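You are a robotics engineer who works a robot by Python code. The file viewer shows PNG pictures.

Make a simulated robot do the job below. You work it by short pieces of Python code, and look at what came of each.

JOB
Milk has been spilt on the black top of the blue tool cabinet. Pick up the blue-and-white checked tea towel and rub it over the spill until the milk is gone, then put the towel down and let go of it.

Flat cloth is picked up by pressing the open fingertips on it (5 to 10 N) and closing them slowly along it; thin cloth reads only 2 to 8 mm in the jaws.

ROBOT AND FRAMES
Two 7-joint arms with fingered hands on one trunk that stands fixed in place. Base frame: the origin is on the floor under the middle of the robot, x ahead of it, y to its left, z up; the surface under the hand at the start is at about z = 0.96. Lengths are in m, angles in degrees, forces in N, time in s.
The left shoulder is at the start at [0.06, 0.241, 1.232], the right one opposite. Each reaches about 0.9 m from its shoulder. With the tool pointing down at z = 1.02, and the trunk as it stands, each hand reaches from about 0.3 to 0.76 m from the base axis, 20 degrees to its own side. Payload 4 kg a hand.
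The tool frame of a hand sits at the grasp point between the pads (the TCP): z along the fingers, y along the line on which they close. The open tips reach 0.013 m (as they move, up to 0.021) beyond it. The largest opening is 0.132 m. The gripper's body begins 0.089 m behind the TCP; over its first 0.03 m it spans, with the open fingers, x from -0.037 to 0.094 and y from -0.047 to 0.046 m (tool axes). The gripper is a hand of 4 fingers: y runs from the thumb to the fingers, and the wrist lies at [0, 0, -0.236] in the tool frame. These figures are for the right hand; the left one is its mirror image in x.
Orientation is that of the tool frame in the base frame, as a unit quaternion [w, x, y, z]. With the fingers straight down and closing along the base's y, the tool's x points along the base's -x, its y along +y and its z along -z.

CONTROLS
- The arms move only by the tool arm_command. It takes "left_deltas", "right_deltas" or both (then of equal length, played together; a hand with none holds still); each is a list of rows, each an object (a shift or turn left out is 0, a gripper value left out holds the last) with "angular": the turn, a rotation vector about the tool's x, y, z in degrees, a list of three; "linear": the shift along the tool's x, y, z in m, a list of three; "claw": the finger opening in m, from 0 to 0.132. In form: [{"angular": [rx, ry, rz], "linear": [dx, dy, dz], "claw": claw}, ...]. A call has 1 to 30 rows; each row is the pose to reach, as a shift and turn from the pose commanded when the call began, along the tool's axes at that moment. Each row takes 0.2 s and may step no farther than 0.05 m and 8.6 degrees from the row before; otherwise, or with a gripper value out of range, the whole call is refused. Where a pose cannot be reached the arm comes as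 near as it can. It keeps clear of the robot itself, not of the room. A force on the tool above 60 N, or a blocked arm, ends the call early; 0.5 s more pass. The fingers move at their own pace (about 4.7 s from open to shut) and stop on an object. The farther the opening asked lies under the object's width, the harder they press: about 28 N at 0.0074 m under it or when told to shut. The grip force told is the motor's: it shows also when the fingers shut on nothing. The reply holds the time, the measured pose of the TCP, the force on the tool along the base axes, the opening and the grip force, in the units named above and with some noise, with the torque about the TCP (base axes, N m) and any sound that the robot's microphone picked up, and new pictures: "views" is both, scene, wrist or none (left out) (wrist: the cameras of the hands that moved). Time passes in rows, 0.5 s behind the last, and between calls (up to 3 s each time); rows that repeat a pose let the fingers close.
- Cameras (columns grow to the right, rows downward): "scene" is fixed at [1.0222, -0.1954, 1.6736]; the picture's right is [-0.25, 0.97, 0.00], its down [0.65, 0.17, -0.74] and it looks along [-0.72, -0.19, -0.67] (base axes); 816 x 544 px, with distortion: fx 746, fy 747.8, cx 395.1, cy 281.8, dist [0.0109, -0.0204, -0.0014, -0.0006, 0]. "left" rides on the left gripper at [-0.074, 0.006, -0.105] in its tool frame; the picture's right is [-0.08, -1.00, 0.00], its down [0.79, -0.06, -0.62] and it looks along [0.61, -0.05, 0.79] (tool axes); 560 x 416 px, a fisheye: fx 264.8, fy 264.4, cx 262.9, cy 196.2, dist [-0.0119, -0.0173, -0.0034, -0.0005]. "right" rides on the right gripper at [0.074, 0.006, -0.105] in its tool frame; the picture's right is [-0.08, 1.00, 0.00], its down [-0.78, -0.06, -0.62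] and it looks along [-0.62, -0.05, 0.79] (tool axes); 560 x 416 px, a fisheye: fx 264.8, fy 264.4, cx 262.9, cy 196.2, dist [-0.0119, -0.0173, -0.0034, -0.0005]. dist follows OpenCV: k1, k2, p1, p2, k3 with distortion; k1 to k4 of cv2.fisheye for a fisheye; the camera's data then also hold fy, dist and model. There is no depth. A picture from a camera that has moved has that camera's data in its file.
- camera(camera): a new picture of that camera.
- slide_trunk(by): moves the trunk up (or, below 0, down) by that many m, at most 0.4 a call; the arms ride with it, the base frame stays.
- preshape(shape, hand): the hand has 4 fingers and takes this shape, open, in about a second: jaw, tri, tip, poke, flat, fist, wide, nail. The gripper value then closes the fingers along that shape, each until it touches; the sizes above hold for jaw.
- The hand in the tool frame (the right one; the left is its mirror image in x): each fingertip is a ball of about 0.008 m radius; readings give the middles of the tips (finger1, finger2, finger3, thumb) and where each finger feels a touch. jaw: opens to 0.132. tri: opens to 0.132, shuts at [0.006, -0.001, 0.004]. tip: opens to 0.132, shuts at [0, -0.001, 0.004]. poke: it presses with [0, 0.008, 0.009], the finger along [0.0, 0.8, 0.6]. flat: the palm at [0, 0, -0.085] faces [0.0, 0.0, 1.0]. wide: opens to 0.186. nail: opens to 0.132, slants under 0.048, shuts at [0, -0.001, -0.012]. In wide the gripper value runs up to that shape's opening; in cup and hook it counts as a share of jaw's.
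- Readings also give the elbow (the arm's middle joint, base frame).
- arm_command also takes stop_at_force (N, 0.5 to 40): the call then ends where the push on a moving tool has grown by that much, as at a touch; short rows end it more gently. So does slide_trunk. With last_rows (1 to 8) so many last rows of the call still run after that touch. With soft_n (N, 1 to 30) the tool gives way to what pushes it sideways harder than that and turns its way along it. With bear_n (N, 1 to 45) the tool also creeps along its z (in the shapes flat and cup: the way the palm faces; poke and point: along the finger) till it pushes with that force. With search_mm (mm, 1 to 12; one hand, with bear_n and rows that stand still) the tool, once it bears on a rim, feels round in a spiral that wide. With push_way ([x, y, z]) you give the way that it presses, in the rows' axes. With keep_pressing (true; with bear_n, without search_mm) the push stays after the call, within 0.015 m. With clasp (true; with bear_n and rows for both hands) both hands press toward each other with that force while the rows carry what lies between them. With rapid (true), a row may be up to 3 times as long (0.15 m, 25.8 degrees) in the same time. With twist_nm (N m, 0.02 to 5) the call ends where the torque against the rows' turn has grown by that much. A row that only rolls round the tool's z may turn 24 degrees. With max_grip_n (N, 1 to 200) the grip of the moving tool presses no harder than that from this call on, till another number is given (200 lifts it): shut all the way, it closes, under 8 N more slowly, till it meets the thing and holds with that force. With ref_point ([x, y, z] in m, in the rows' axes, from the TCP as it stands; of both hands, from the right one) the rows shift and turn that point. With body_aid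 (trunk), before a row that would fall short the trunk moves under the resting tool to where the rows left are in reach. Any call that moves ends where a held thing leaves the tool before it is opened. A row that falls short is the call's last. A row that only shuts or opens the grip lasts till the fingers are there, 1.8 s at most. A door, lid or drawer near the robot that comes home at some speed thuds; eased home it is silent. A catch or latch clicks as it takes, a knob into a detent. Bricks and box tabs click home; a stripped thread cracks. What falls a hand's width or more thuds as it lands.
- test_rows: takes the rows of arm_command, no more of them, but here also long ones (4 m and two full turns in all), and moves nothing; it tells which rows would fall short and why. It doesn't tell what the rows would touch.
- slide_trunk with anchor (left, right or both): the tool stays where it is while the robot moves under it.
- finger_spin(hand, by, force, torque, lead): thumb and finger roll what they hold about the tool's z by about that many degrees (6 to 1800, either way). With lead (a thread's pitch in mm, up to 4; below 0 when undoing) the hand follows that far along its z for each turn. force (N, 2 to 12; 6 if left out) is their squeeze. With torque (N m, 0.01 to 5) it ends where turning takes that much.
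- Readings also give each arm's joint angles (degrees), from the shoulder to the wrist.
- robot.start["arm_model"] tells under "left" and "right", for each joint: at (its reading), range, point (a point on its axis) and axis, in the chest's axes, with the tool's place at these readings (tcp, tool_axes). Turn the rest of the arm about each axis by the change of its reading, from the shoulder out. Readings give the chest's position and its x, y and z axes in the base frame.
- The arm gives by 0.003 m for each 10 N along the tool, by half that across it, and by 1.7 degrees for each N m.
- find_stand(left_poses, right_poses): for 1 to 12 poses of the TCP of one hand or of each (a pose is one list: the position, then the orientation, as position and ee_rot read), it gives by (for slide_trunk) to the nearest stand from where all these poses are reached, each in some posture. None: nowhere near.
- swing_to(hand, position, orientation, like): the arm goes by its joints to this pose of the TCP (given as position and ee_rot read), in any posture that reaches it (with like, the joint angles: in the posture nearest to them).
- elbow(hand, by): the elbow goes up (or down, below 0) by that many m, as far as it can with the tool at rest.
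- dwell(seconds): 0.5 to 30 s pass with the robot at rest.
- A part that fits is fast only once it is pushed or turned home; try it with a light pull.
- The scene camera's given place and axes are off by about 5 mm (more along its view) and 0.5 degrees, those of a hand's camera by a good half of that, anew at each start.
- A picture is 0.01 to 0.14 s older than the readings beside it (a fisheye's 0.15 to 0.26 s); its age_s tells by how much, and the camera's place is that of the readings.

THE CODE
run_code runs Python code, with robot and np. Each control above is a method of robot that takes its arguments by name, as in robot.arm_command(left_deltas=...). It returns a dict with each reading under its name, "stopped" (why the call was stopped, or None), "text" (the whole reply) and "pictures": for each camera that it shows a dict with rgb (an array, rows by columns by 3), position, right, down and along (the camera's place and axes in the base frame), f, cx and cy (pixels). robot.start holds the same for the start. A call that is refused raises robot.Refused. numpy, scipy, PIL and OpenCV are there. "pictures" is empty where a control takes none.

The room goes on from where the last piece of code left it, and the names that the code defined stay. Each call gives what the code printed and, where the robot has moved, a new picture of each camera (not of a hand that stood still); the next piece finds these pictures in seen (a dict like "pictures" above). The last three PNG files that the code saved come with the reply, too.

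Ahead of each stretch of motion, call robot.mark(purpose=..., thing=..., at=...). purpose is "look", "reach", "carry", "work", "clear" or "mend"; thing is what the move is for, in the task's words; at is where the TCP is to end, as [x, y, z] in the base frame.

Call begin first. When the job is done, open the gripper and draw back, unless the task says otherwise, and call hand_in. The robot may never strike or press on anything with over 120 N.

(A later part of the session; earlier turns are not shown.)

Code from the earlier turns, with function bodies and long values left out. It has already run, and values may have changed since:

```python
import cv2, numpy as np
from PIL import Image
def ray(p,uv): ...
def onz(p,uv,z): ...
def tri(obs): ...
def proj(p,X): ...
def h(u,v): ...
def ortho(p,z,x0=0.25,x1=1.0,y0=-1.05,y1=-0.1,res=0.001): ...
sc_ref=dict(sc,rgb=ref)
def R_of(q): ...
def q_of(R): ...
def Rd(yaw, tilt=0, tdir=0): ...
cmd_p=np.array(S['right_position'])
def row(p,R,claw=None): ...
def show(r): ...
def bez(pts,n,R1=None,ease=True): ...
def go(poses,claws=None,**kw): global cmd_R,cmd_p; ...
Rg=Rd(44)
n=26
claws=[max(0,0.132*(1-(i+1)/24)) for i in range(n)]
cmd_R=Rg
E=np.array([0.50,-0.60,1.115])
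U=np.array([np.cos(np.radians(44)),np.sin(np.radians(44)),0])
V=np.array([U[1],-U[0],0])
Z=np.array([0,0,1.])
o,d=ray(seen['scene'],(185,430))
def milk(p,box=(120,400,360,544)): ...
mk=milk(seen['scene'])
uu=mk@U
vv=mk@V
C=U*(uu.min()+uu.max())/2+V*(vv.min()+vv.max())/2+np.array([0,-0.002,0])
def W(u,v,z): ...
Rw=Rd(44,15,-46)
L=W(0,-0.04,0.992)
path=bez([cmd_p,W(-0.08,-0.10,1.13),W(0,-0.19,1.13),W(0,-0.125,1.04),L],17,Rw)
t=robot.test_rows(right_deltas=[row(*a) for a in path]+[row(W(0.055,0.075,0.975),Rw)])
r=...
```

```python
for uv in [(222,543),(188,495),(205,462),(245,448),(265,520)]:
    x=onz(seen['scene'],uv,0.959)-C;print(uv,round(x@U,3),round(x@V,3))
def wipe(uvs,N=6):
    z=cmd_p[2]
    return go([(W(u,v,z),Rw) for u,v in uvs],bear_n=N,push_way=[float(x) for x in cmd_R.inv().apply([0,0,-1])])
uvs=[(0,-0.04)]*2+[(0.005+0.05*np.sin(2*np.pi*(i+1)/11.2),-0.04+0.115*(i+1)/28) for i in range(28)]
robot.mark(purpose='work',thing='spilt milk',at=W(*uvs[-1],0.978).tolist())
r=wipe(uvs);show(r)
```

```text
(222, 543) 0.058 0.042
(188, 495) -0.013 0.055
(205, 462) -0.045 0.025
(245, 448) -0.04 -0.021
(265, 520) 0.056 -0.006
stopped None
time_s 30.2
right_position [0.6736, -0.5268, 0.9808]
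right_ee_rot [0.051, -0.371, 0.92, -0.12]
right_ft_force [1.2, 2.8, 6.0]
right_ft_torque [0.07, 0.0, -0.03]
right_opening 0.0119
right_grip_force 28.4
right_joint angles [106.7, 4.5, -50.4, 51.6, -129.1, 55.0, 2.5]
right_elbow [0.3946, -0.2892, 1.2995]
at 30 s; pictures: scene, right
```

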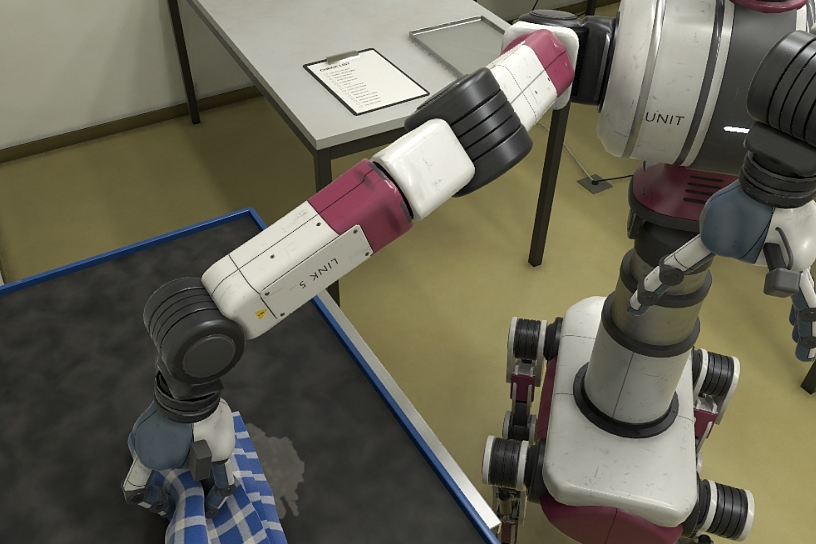

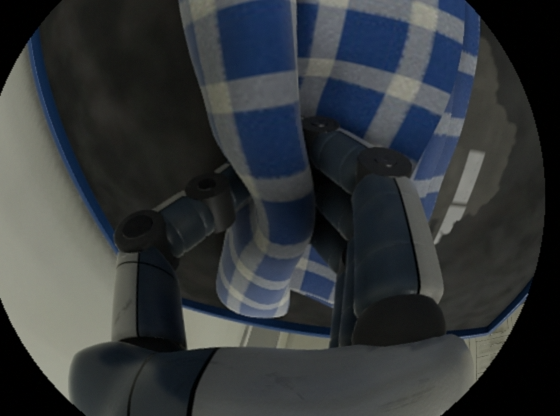

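```python
def ortho2(p,z=0.959,ur=(-0.2,0.2),vr=(-0.2,0.2),res=0.0005,gain=1.6):
    vs=np.arange(vr[1],vr[0],-res);us=np.arange(ur[1],ur[0],-res)
    Vv,Uu=np.meshgrid(vs,us,indexing='ij')
    X=C+Uu.reshape(-1,1)*U+Vv.reshape(-1,1)*V+Z*z
    uv=proj(p,X).reshape(Uu.shape+(2,)).astype(np.float32)
    im=np.clip(cv2.remap(p['rgb'],uv[...,0],uv[...,1],cv2.INTER_CUBIC)*gain,0,255).astype(np.uint8)
    for v in np.arange(-0.5,0.5,0.05):
        for u in np.arange(-0.5,0.5,0.05):
            cv2.circle(im,(int(round((ur[1]-u)/res)),int(round((vr[1]-v)/res))),1,(255,60,60),-1)
        cv2.putText(im,f'v{v:.2f}',(2,int((vr[1]-v)/res)),0,0.4,(255,255,0),1);cv2.putText(im,f'u{v:.2f}',(int((ur[1]-v)/res)-20,12),0,0.4,(255,255,0),1)
    return im
def avg(cam,n=5):
    ps=[robot.camera(camera=cam)['pictures'][cam] for _ in range(n)]
    return dict(ps[-1],rgb=np.mean([p['rgb'] for p in ps],0).astype(np.uint8))
Image.fromarray(np.hstack([ortho2(seen['scene']),ortho2(seen['right'])])).save('o.png')
Image.fromarray(ortho2(sc_ref)).save('o0.png')
```

```text
at 30 s; pictures: o.png, o0.png
```

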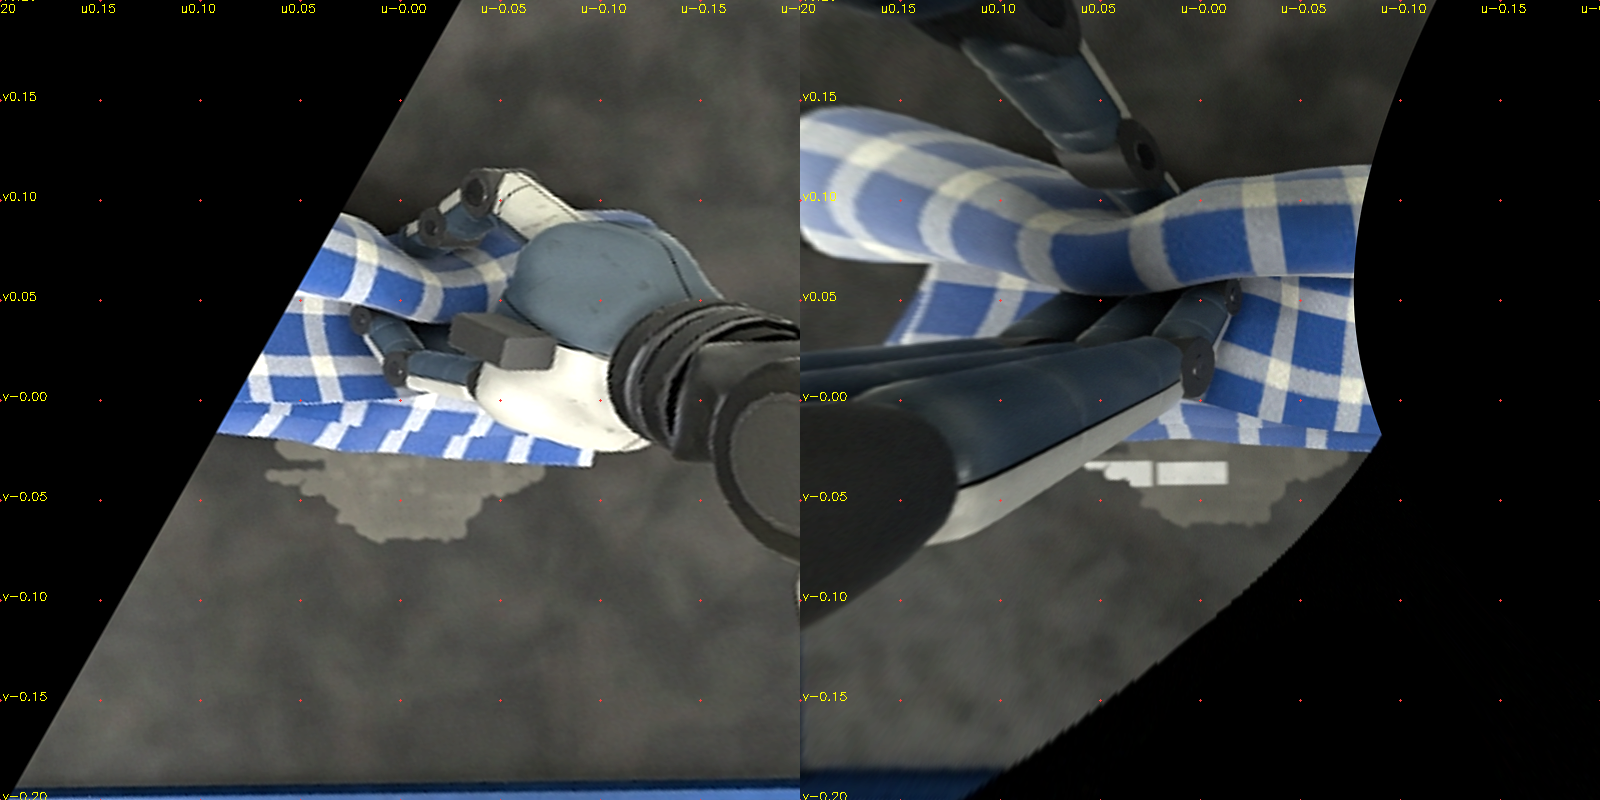

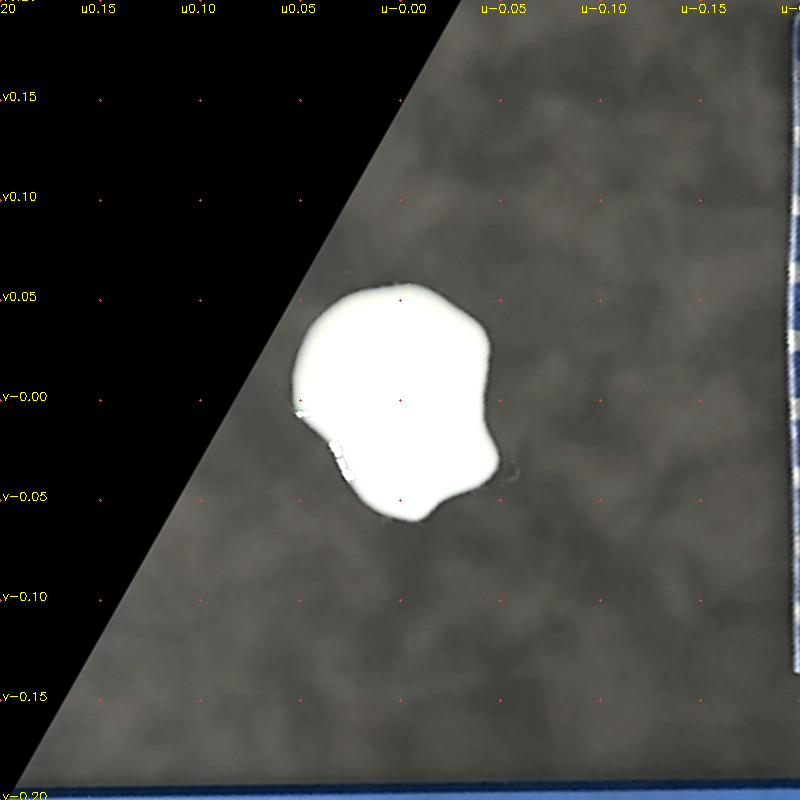

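```python
uvs=[(0.003-0.065*np.sin(2*np.pi*(i+1)/10),0.075-0.14*(i+1)/30) for i in range(30)]
robot.mark(purpose='work',thing='spilt milk',at=W(*uvs[-1],0.98).tolist())
r=wipe(uvs,8);show(r)
Image.fromarray(np.hstack([ortho2(avg('scene')),ortho2(avg('right'))])).save('o.png')
```

```text
stopped None
time_s 36.7
right_position [0.5743, -0.4276, 0.9808]
right_ee_rot [0.053, -0.371, 0.919, -0.124]
right_ft_force [2.7, 0.9, 8.4]
right_ft_torque [0.14, 0.01, -0.02]
right_opening 0.0118
right_grip_force 28.5
right_joint angles [121.8, -14.5, -43.2, 94.7, -117.2, 39.3, -14.7]
right_elbow [0.3644, -0.1754, 1.3793]
at 37 s; pictures: scene, right, o.png
```

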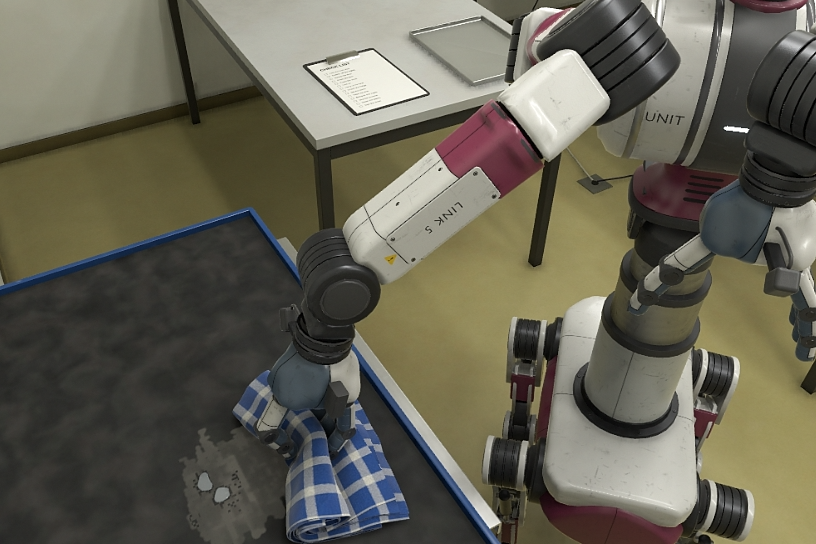

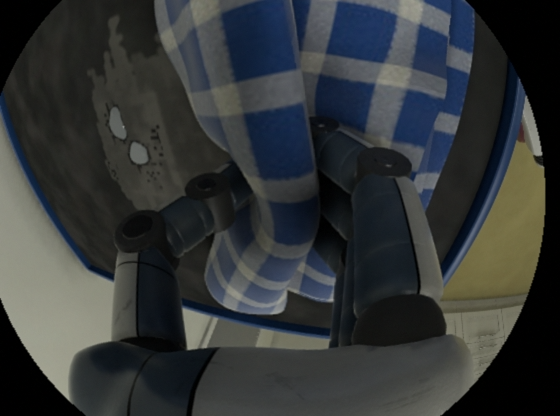

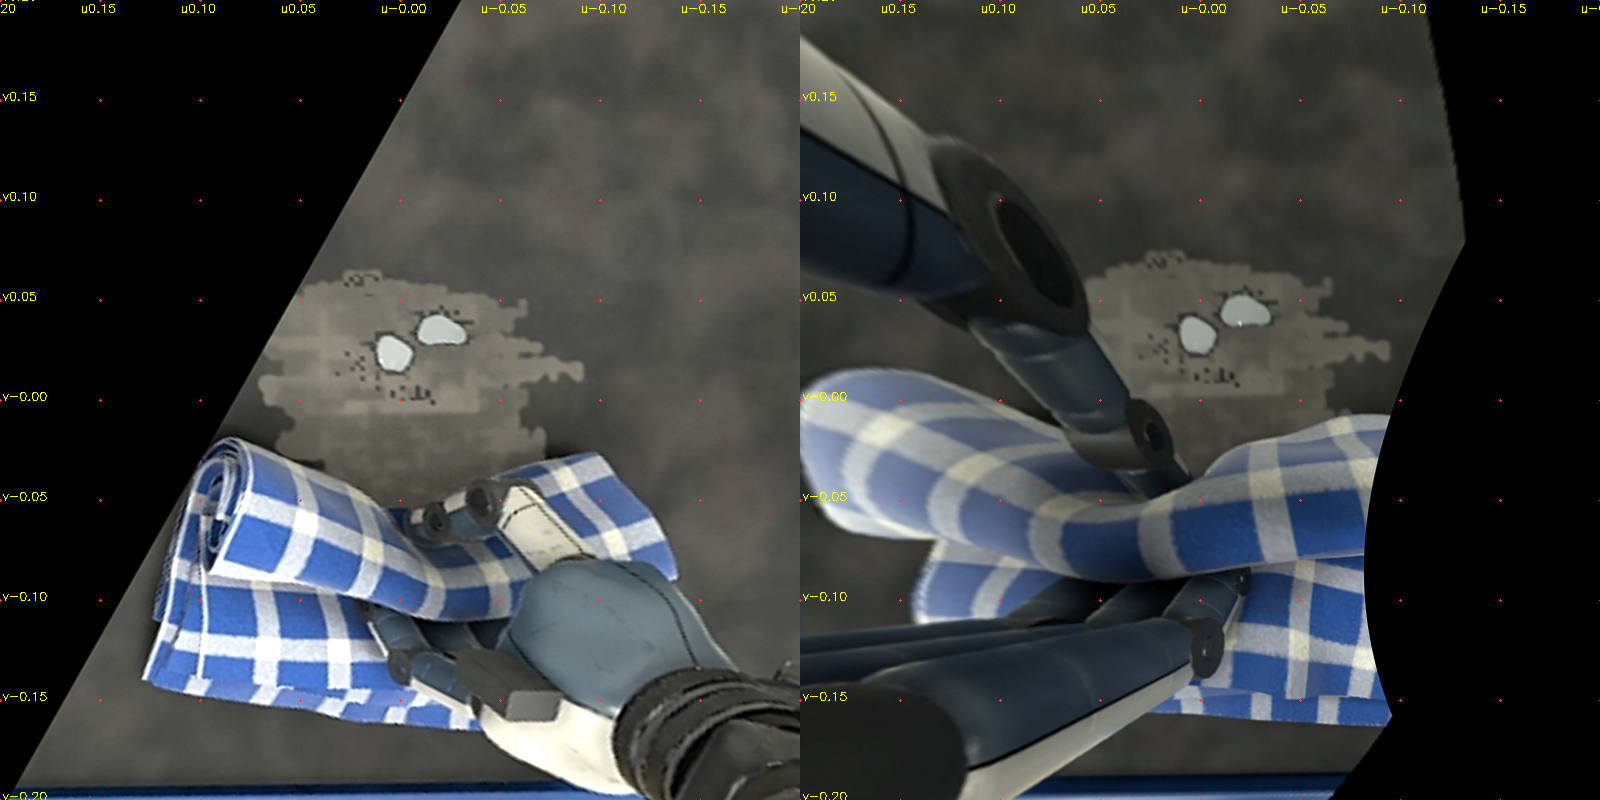

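```python
s2=avg('scene')
uvs=[]
for i in range(1,31):
    a=2*np.pi*i/12
    vc=-0.02+0.07*min(1,i/10)
    uvs.append((-0.005-0.055*np.sin(a),vc-0.045*np.cos(a)))
t=robot.test_rows(right_deltas=[row(W(u,v,0.98),Rw) for u,v in uvs]);print(t['text'])
print(np.linalg.norm(np.diff(uvs,axis=0),axis=1).max())
if 'every row' in t['text']:
    robot.mark(purpose='work',thing='spilt milk',at=W(*uvs[-1],0.98).tolist())
    r=wipe(uvs,10);show(r)
    s3=avg('scene');Image.fromarray(np.hstack([ortho2(s3),ortho2(avg('right'))])).save('o.png')
```

```text
every row is in reach
right fingertips at the last pose, as now bent (base frame): [[0.655, -0.559, 0.97], [0.67, -0.541, 0.969], [0.688, -0.528, 0.969], [0.683, -0.556, 0.977]]
0.030921961698326676
stopped None
time_s 43.2
right_position [0.6749, -0.5512, 0.98]
right_ee_rot [0.047, -0.373, 0.919, -0.123]
right_ft_force [-3.7, -2.3, 9.5]
right_ft_torque [0.05, 0.09, 0.04]
right_opening 0.012
right_grip_force 28.0
right_joint angles [101.6, 6.4, -59.2, 45.0, -120.7, 60.3, 1.2]
right_elbow [0.3989, -0.3063, 1.2687]
at 43 s; pictures: scene, right, o.png
```

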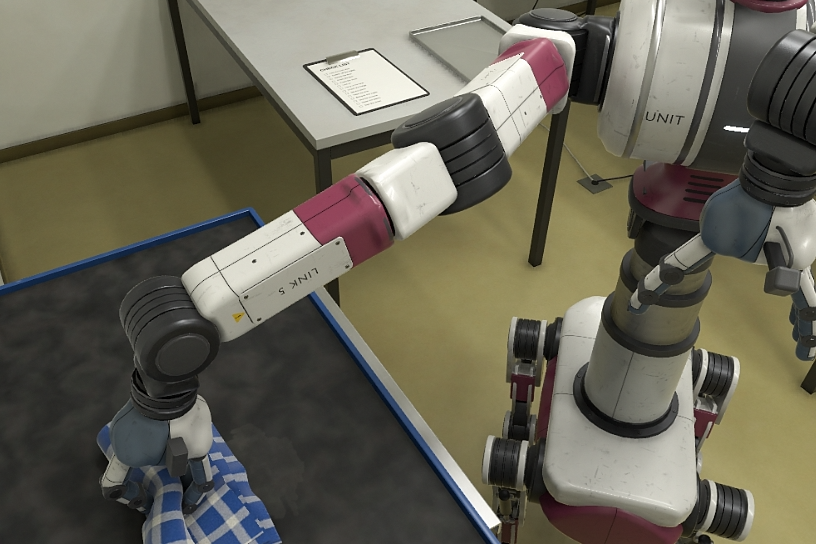

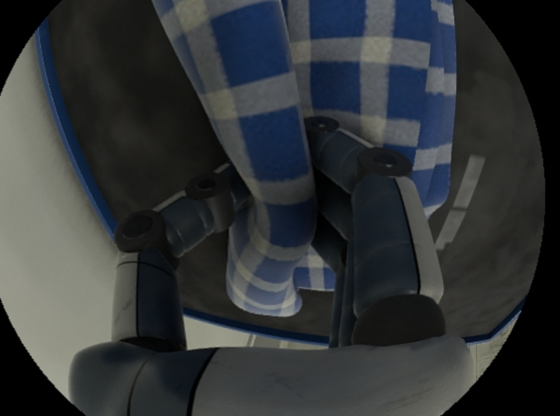

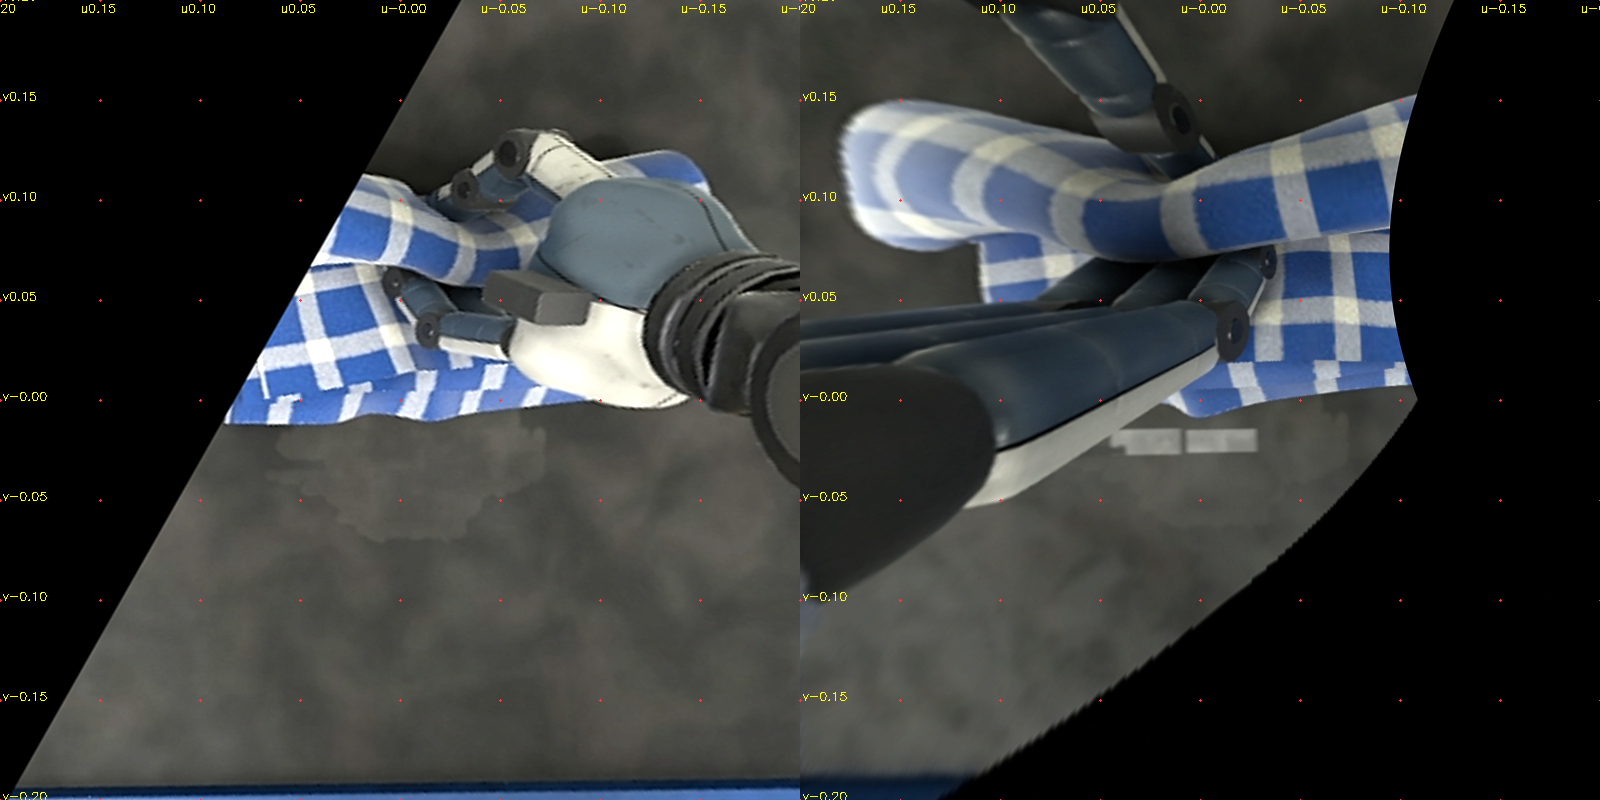

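```python
uvs=[]
for i in range(1,31):
    a=2*np.pi*i/12+np.pi
    vc=0.05-0.07*max(0,(i-8)/22)
    uvs.append((-0.005-0.065*np.sin(a),vc-0.045*np.cos(a)))
t=robot.test_rows(right_deltas=[row(W(u,v,0.98),Rw) for u,v in uvs]);print(t['text'])
if 'every row' in t['text']:
    robot.mark(purpose='work',thing='spilt milk',at=W(*uvs[-1],0.98).tolist())
    r=wipe(uvs,10);show(r)
    s4=avg('scene');Image.fromarray(np.hstack([ortho2(s4),ortho2(avg('right'))])).save('o.png')
```

```text
every row is in reach
right fingertips at the last pose, as now bent (base frame): [[0.548, -0.441, 0.969], [0.563, -0.423, 0.968], [0.581, -0.409, 0.968], [0.576, -0.437, 0.976]]
stopped None
time_s 49.9
right_position [0.5712, -0.4305, 0.9794]
right_ee_rot [0.053, -0.371, 0.919, -0.124]
right_ft_force [4.1, 2.4, 9.5]
right_ft_torque [0.1, -0.03, -0.05]
right_opening 0.0117
right_grip_force 28.5
right_joint angles [120.1, -16.3, -46.4, 95.2, -112.8, 41.6, -17.3]
right_elbow [0.3645, -0.1656, 1.3705]
at 51 s; pictures: scene, right, o.png
```

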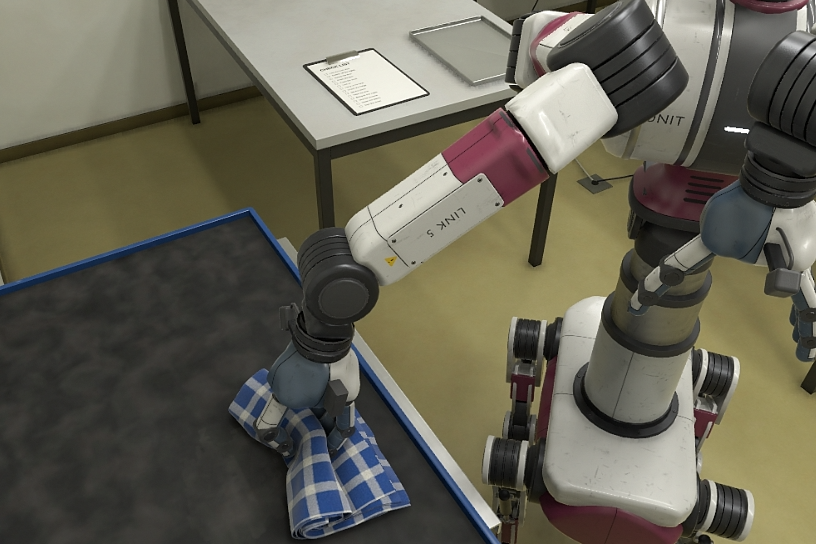

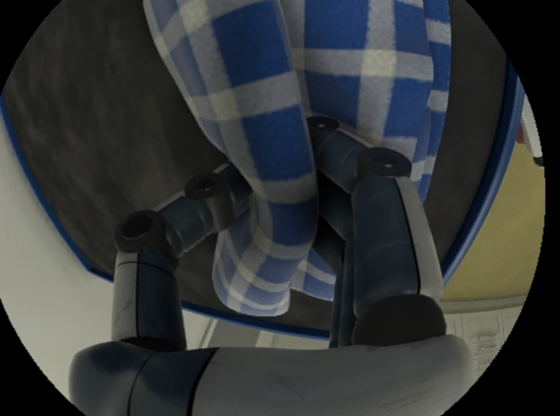

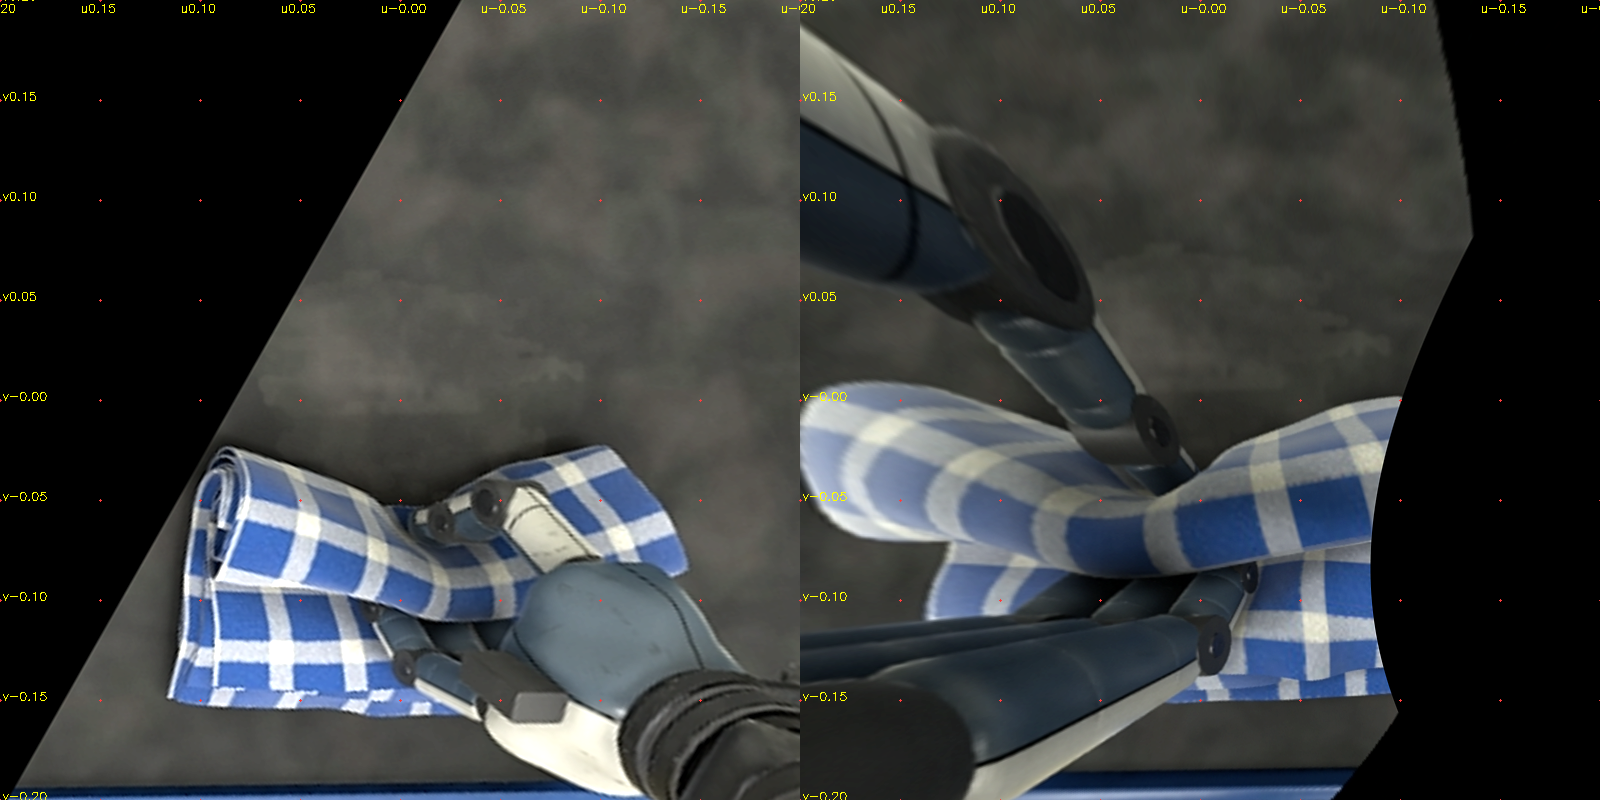

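```python
uvs=[]
for i in range(1,31):
    a=2*np.pi*i/(30/1.75)
    v=-0.065+0.125*np.sin(np.pi/2*min(1,i/9))+0.025*min(1,i/22)
    uvs.append((-0.01+0.078*np.sin(a),v))
print(np.linalg.norm(np.diff([(-0.005,-0.065)]+uvs,axis=0),axis=1).max())
t=robot.test_rows(right_deltas=[row(W(u,v,0.98),Rw) for u,v in uvs]);print(t['text'])
if 'every row' in t['text']:
    robot.mark(purpose='work',thing='spilt milk',at=W(*uvs[-1],0.98).tolist())
    r=wipe(uvs,10);show(r)
    s5=avg('scene');Image.fromarray(np.hstack([ortho2(s5),ortho2(avg('right'))])).save('o.png')
```

```text
0.03285775387799102
every row is in reach
right fingertips at the last pose, as now bent (base frame): [[0.589, -0.608, 0.97], [0.604, -0.591, 0.968], [0.622, -0.577, 0.969], [0.618, -0.605, 0.977]]
stopped None
time_s 57.0
right_position [0.6138, -0.5944, 0.9802]
right_ee_rot [0.053, -0.371, 0.919, -0.122]
right_ft_force [3.4, 4.9, 10.4]
right_ft_torque [0.12, -0.05, -0.07]
right_opening 0.0117
right_grip_force 28.1
right_joint angles [107.6, 7.2, -57.2, 61.8, -117.4, 54.2, -14.6]
right_elbow [0.3897, -0.3097, 1.3082]
at 57 s; pictures: scene, right, o.png
```

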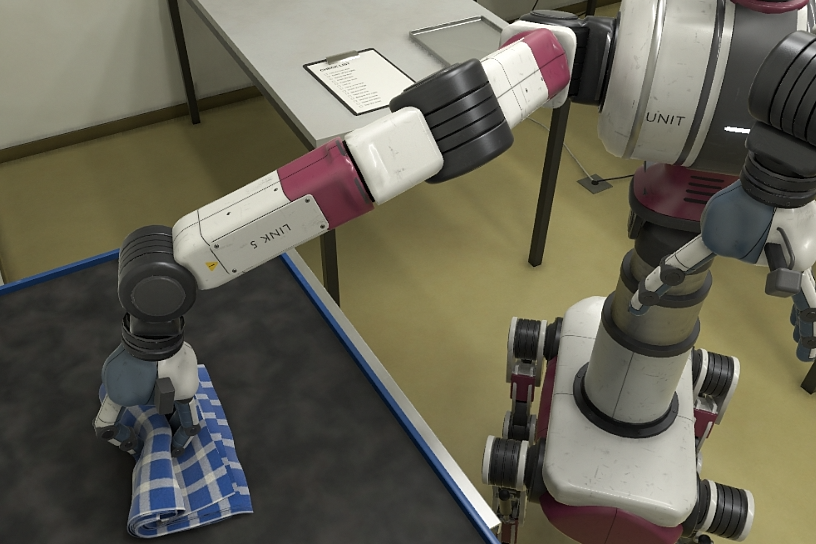

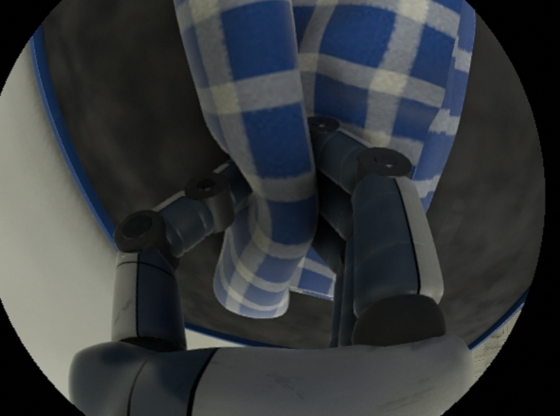

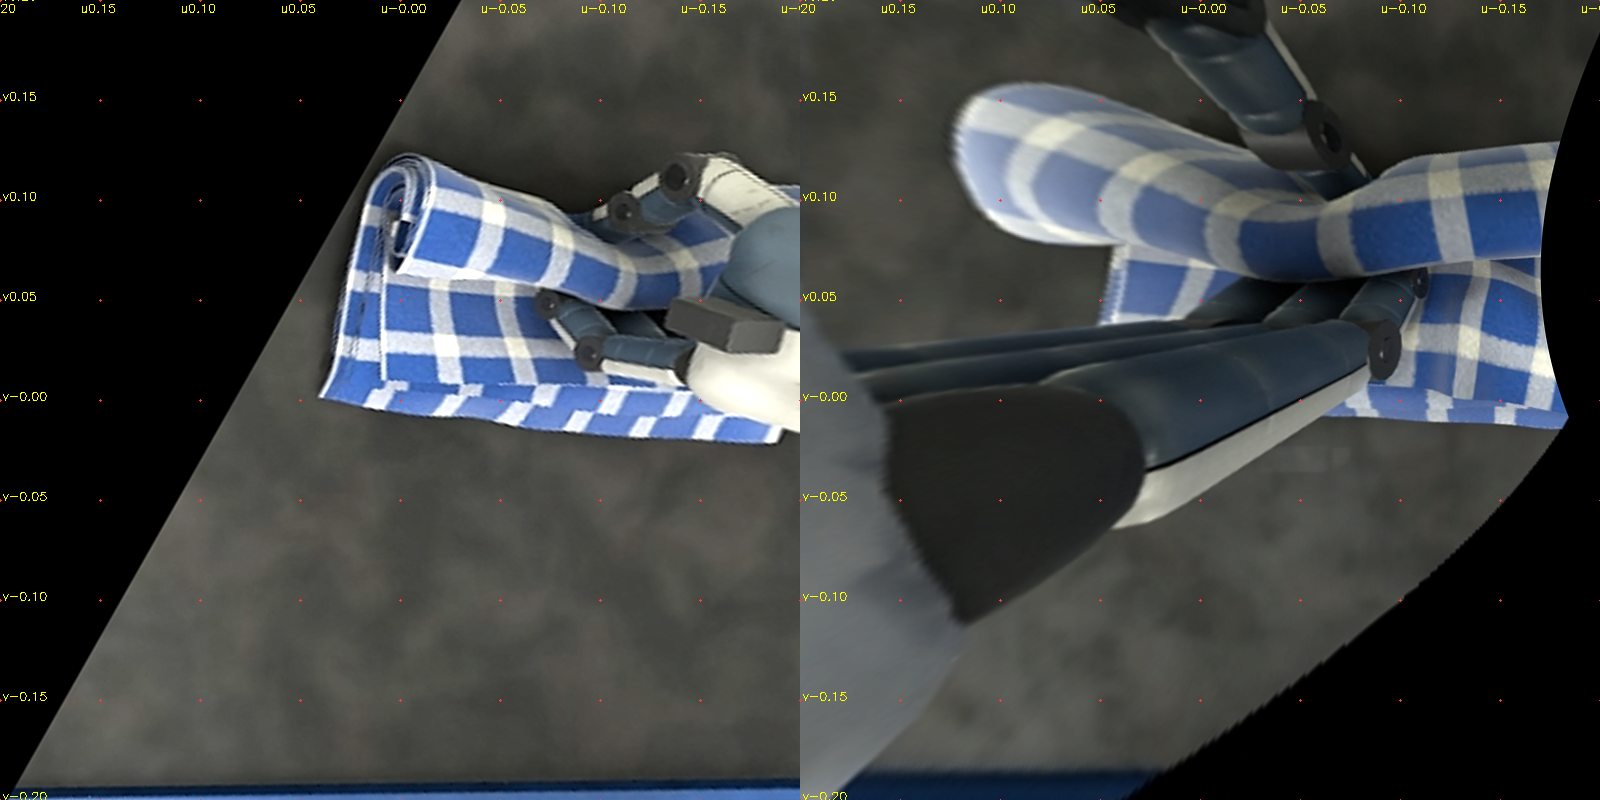

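```python
PUT=W(-0.305,0.075,0.987)
robot.mark(purpose='carry',thing='blue-and-white checked tea towel',at=PUT.tolist())
path=bez([cmd_p,W(-0.09,0.06,1.10),W(-0.15,0.0,1.14),W(-0.285,-0.015,1.105)],12,Rd(44,8,-46))
t=robot.test_rows(right_deltas=[row(*a) for a in path]);print(t['text'])
r=go(path);show(r)
s6=avg('scene',8);r6=avg('right');Image.fromarray(np.hstack([ortho2(s6,gain=2.5),ortho2(r6,gain=2.5)])).save('o.png')
a=ortho2(s6,gain=1).astype(float).mean(2);b=ortho2(sc_ref,gain=1).astype(float).mean(2)
Image.fromarray(np.clip(128+10*cv2.GaussianBlur(a-b,(0,0),2),0,255).astype(np.uint8)).save('d.png')
```

```text
every row is in reach
right fingertips at the last pose, as now bent (base frame): [[0.376, -0.676, 1.095], [0.39, -0.658, 1.093], [0.409, -0.645, 1.094], [0.405, -0.674, 1.099]]
stopped None
time_s 59.9
right_position [0.396, -0.6668, 1.0977]
right_ee_rot [0.026, -0.374, 0.924, -0.067]
right_ft_force [0.4, -0.2, -0.9]
right_ft_torque [-0.01, 0.01, 0.0]
right_opening 0.0105
right_grip_force 27.7
right_joint angles [131.7, 12.8, -69.3, 87.7, -127.8, 61.3, -40.5]
right_elbow [0.3196, -0.3465, 1.4315]
at 60 s; pictures: scene, right, o.png, d.png
```

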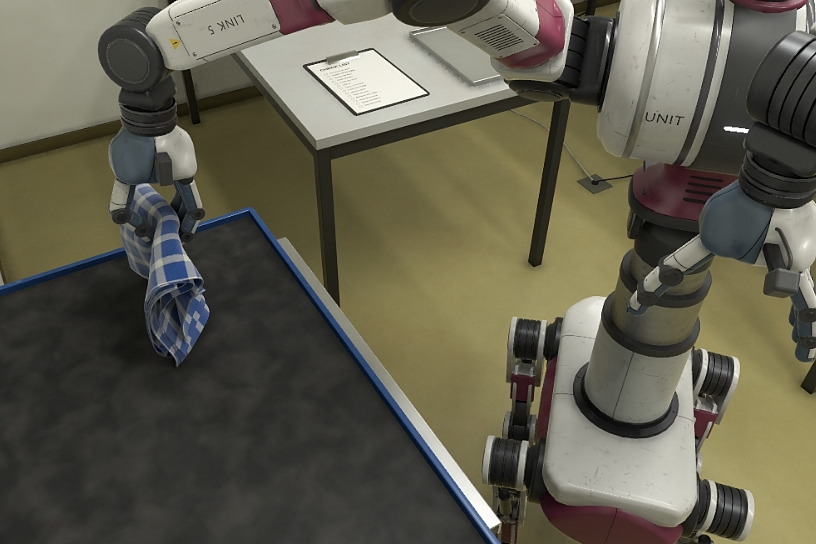

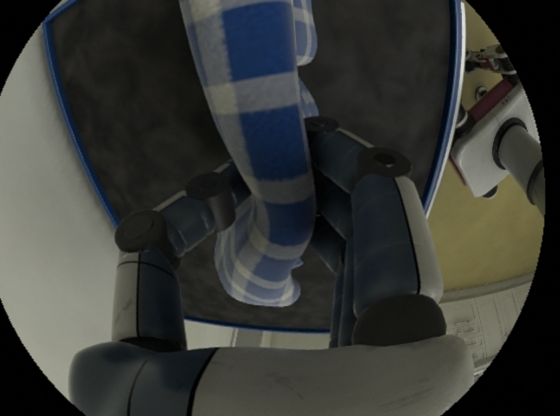

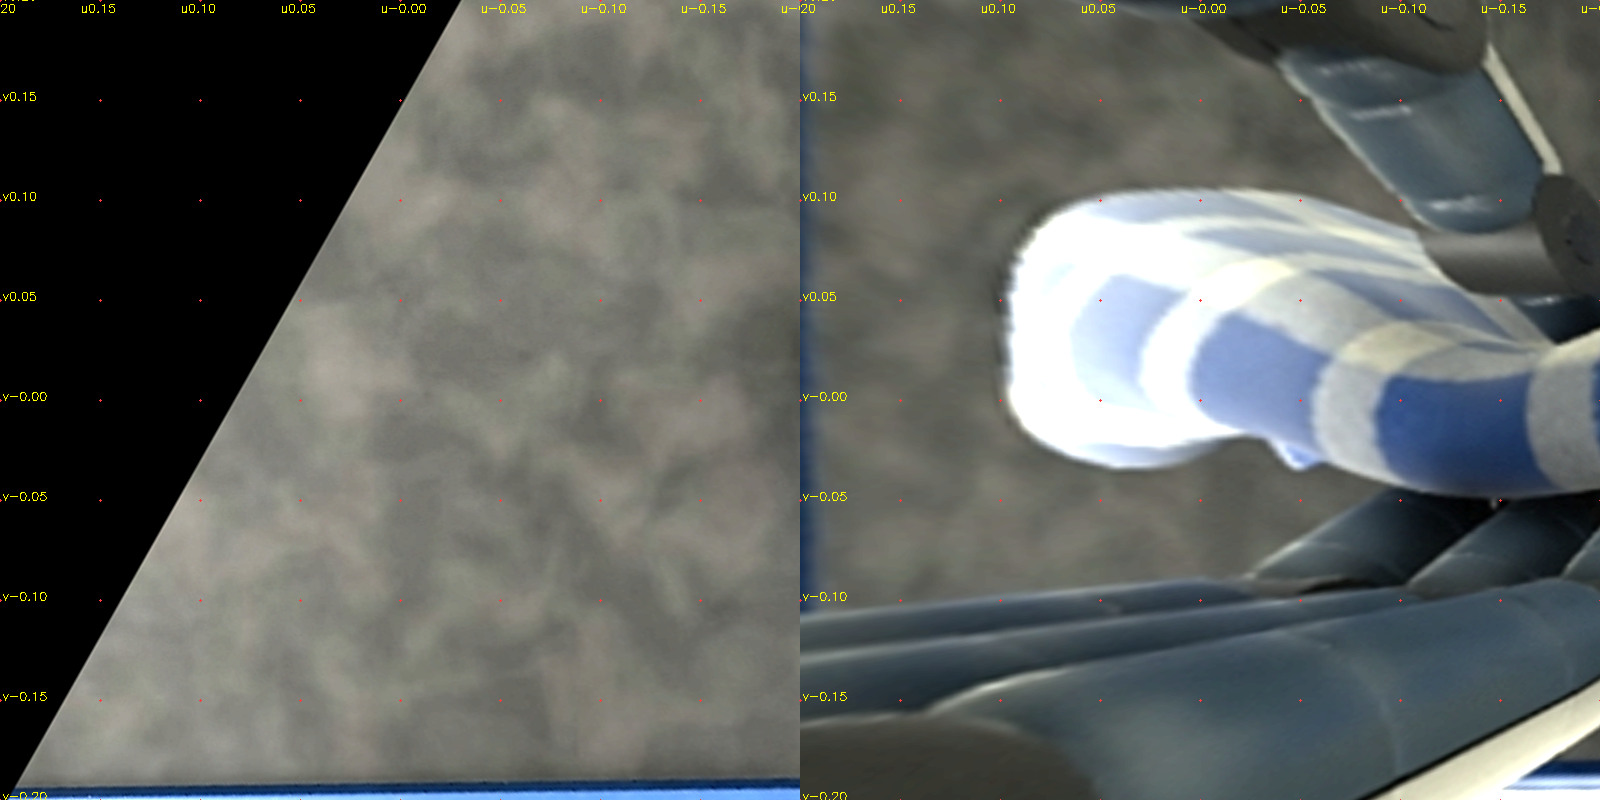

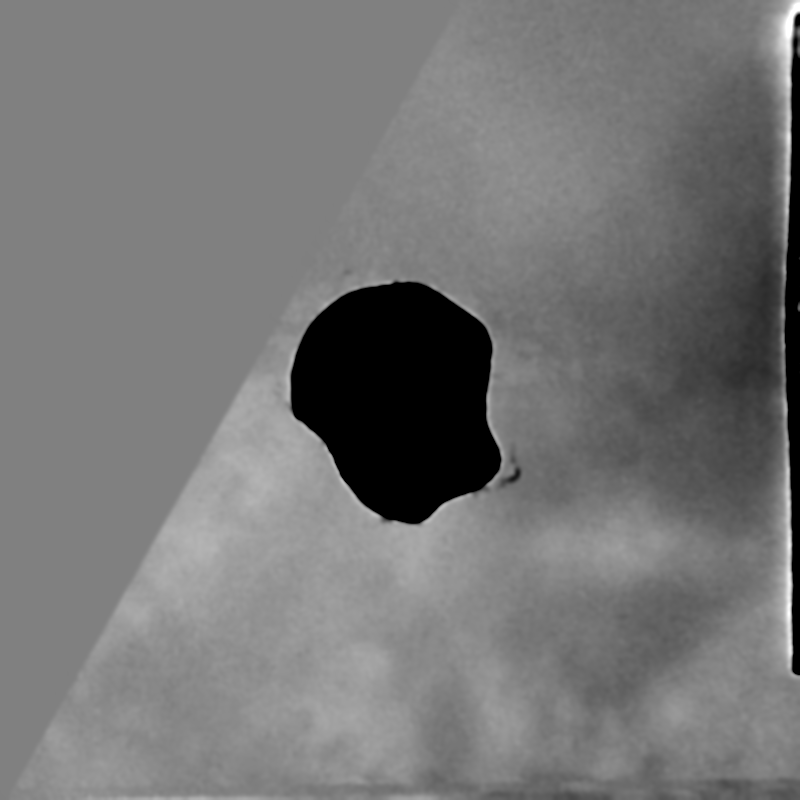

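```python
PUT=W(-0.305,0.075,0.992)
robot.mark(purpose='carry',thing='blue-and-white checked tea towel',at=PUT.tolist())
r=go(bez([cmd_p,W(-0.303,0.0,1.045),PUT],9,Rd(44,5,-46)));show(r)
```

```text
stopped None
time_s 62.3
right_position [0.4455, -0.7457, 0.9867]
right_ee_rot [0.017, -0.372, 0.927, -0.042]
right_ft_force [0.3, 0.0, 0.2]
right_ft_torque [-0.02, 0.02, -0.02]
right_opening 0.0105
right_grip_force 28.0
right_joint angles [111.4, 31.2, -60.9, 55.0, -125.3, 65.8, -29.8]
right_elbow [0.328, -0.4445, 1.3128]
at 62 s; pictures: scene, right
```

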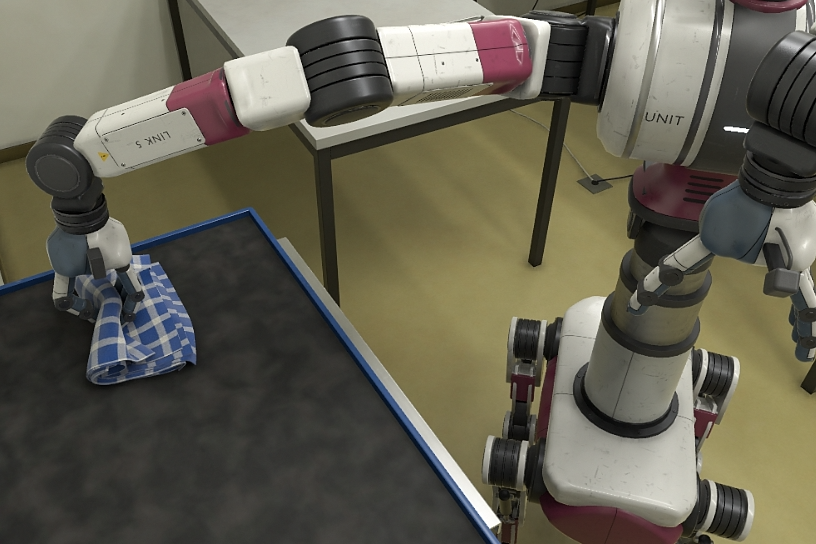

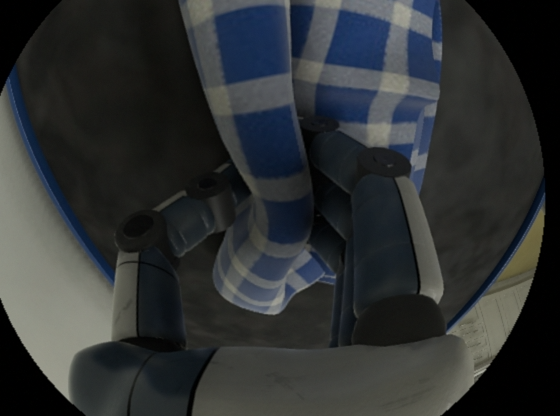

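```python
END=W(-0.24,0.0,1.17)
robot.mark(purpose='clear',thing='blue-and-white checked tea towel',at=END.tolist())
p0=cmd_p.copy()
path=[(p0+Z*0.022*(i+1)/14,cmd_R) for i in range(14)]
p1=path[-1][0]
path+=bez([p1,p1+Z*0.12,END],12,Rg)
claws=[min(0.132,0.016+0.0056*(i+1)) for i in range(len(path))]
r=go(path,claws);show(r)
s7=avg('scene');r7=avg('right');Image.fromarray(np.hstack([ortho2(s7,gain=2.5),ortho2(r7,gain=2.5)])).save('o.png')
```

```text
stopped None
time_s 68.0
right_position [0.4409, -0.6463, 1.1629]
right_ee_rot [0.001, -0.373, 0.928, -0.003]
right_ft_force [0.3, -0.3, 0.6]
right_ft_torque [0.04, 0.01, 0.03]
right_opening 0.1316
right_grip_force 0.1
right_joint angles [129.4, 13.5, -72.1, 68.5, -133.7, 81.7, -26.7]
right_elbow [0.3238, -0.348, 1.4266]
at 68 s; pictures: scene, right, o.png
```

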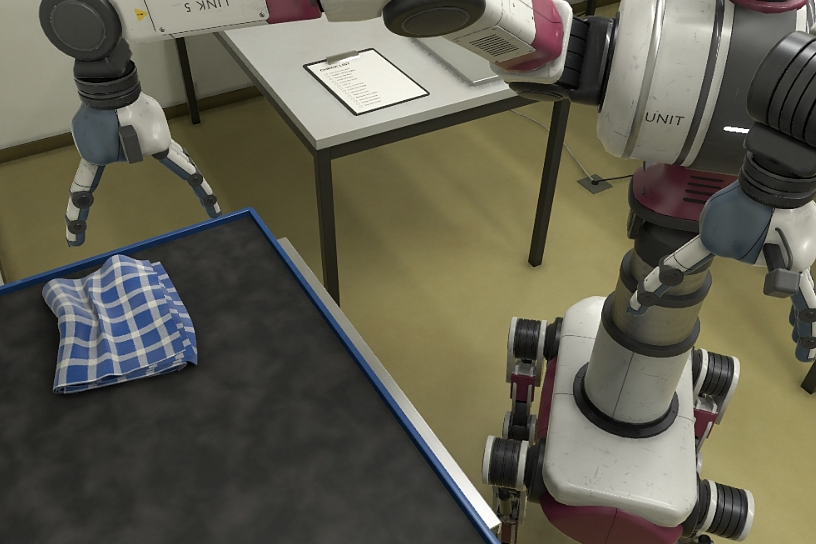

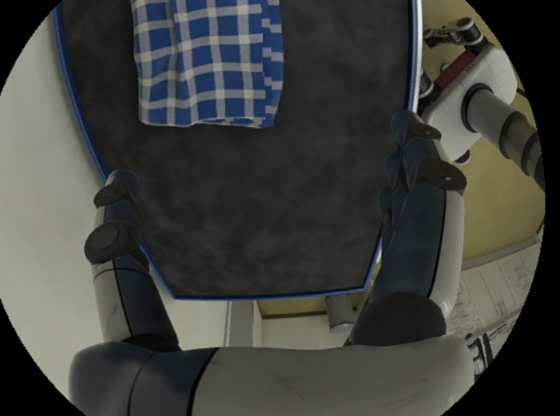

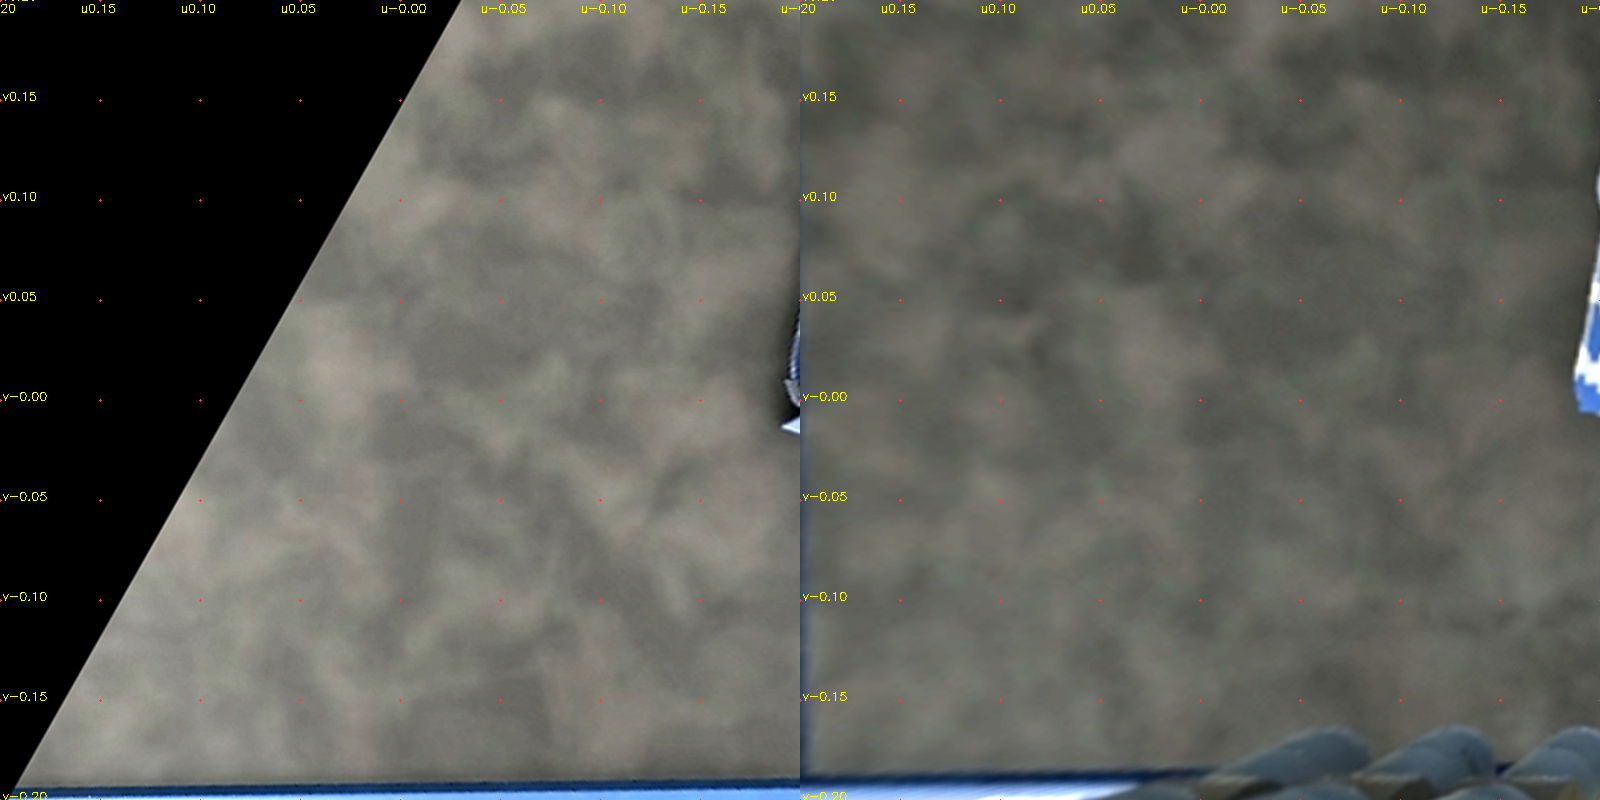

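Request:
hand_in()

```text
Handed in.
```

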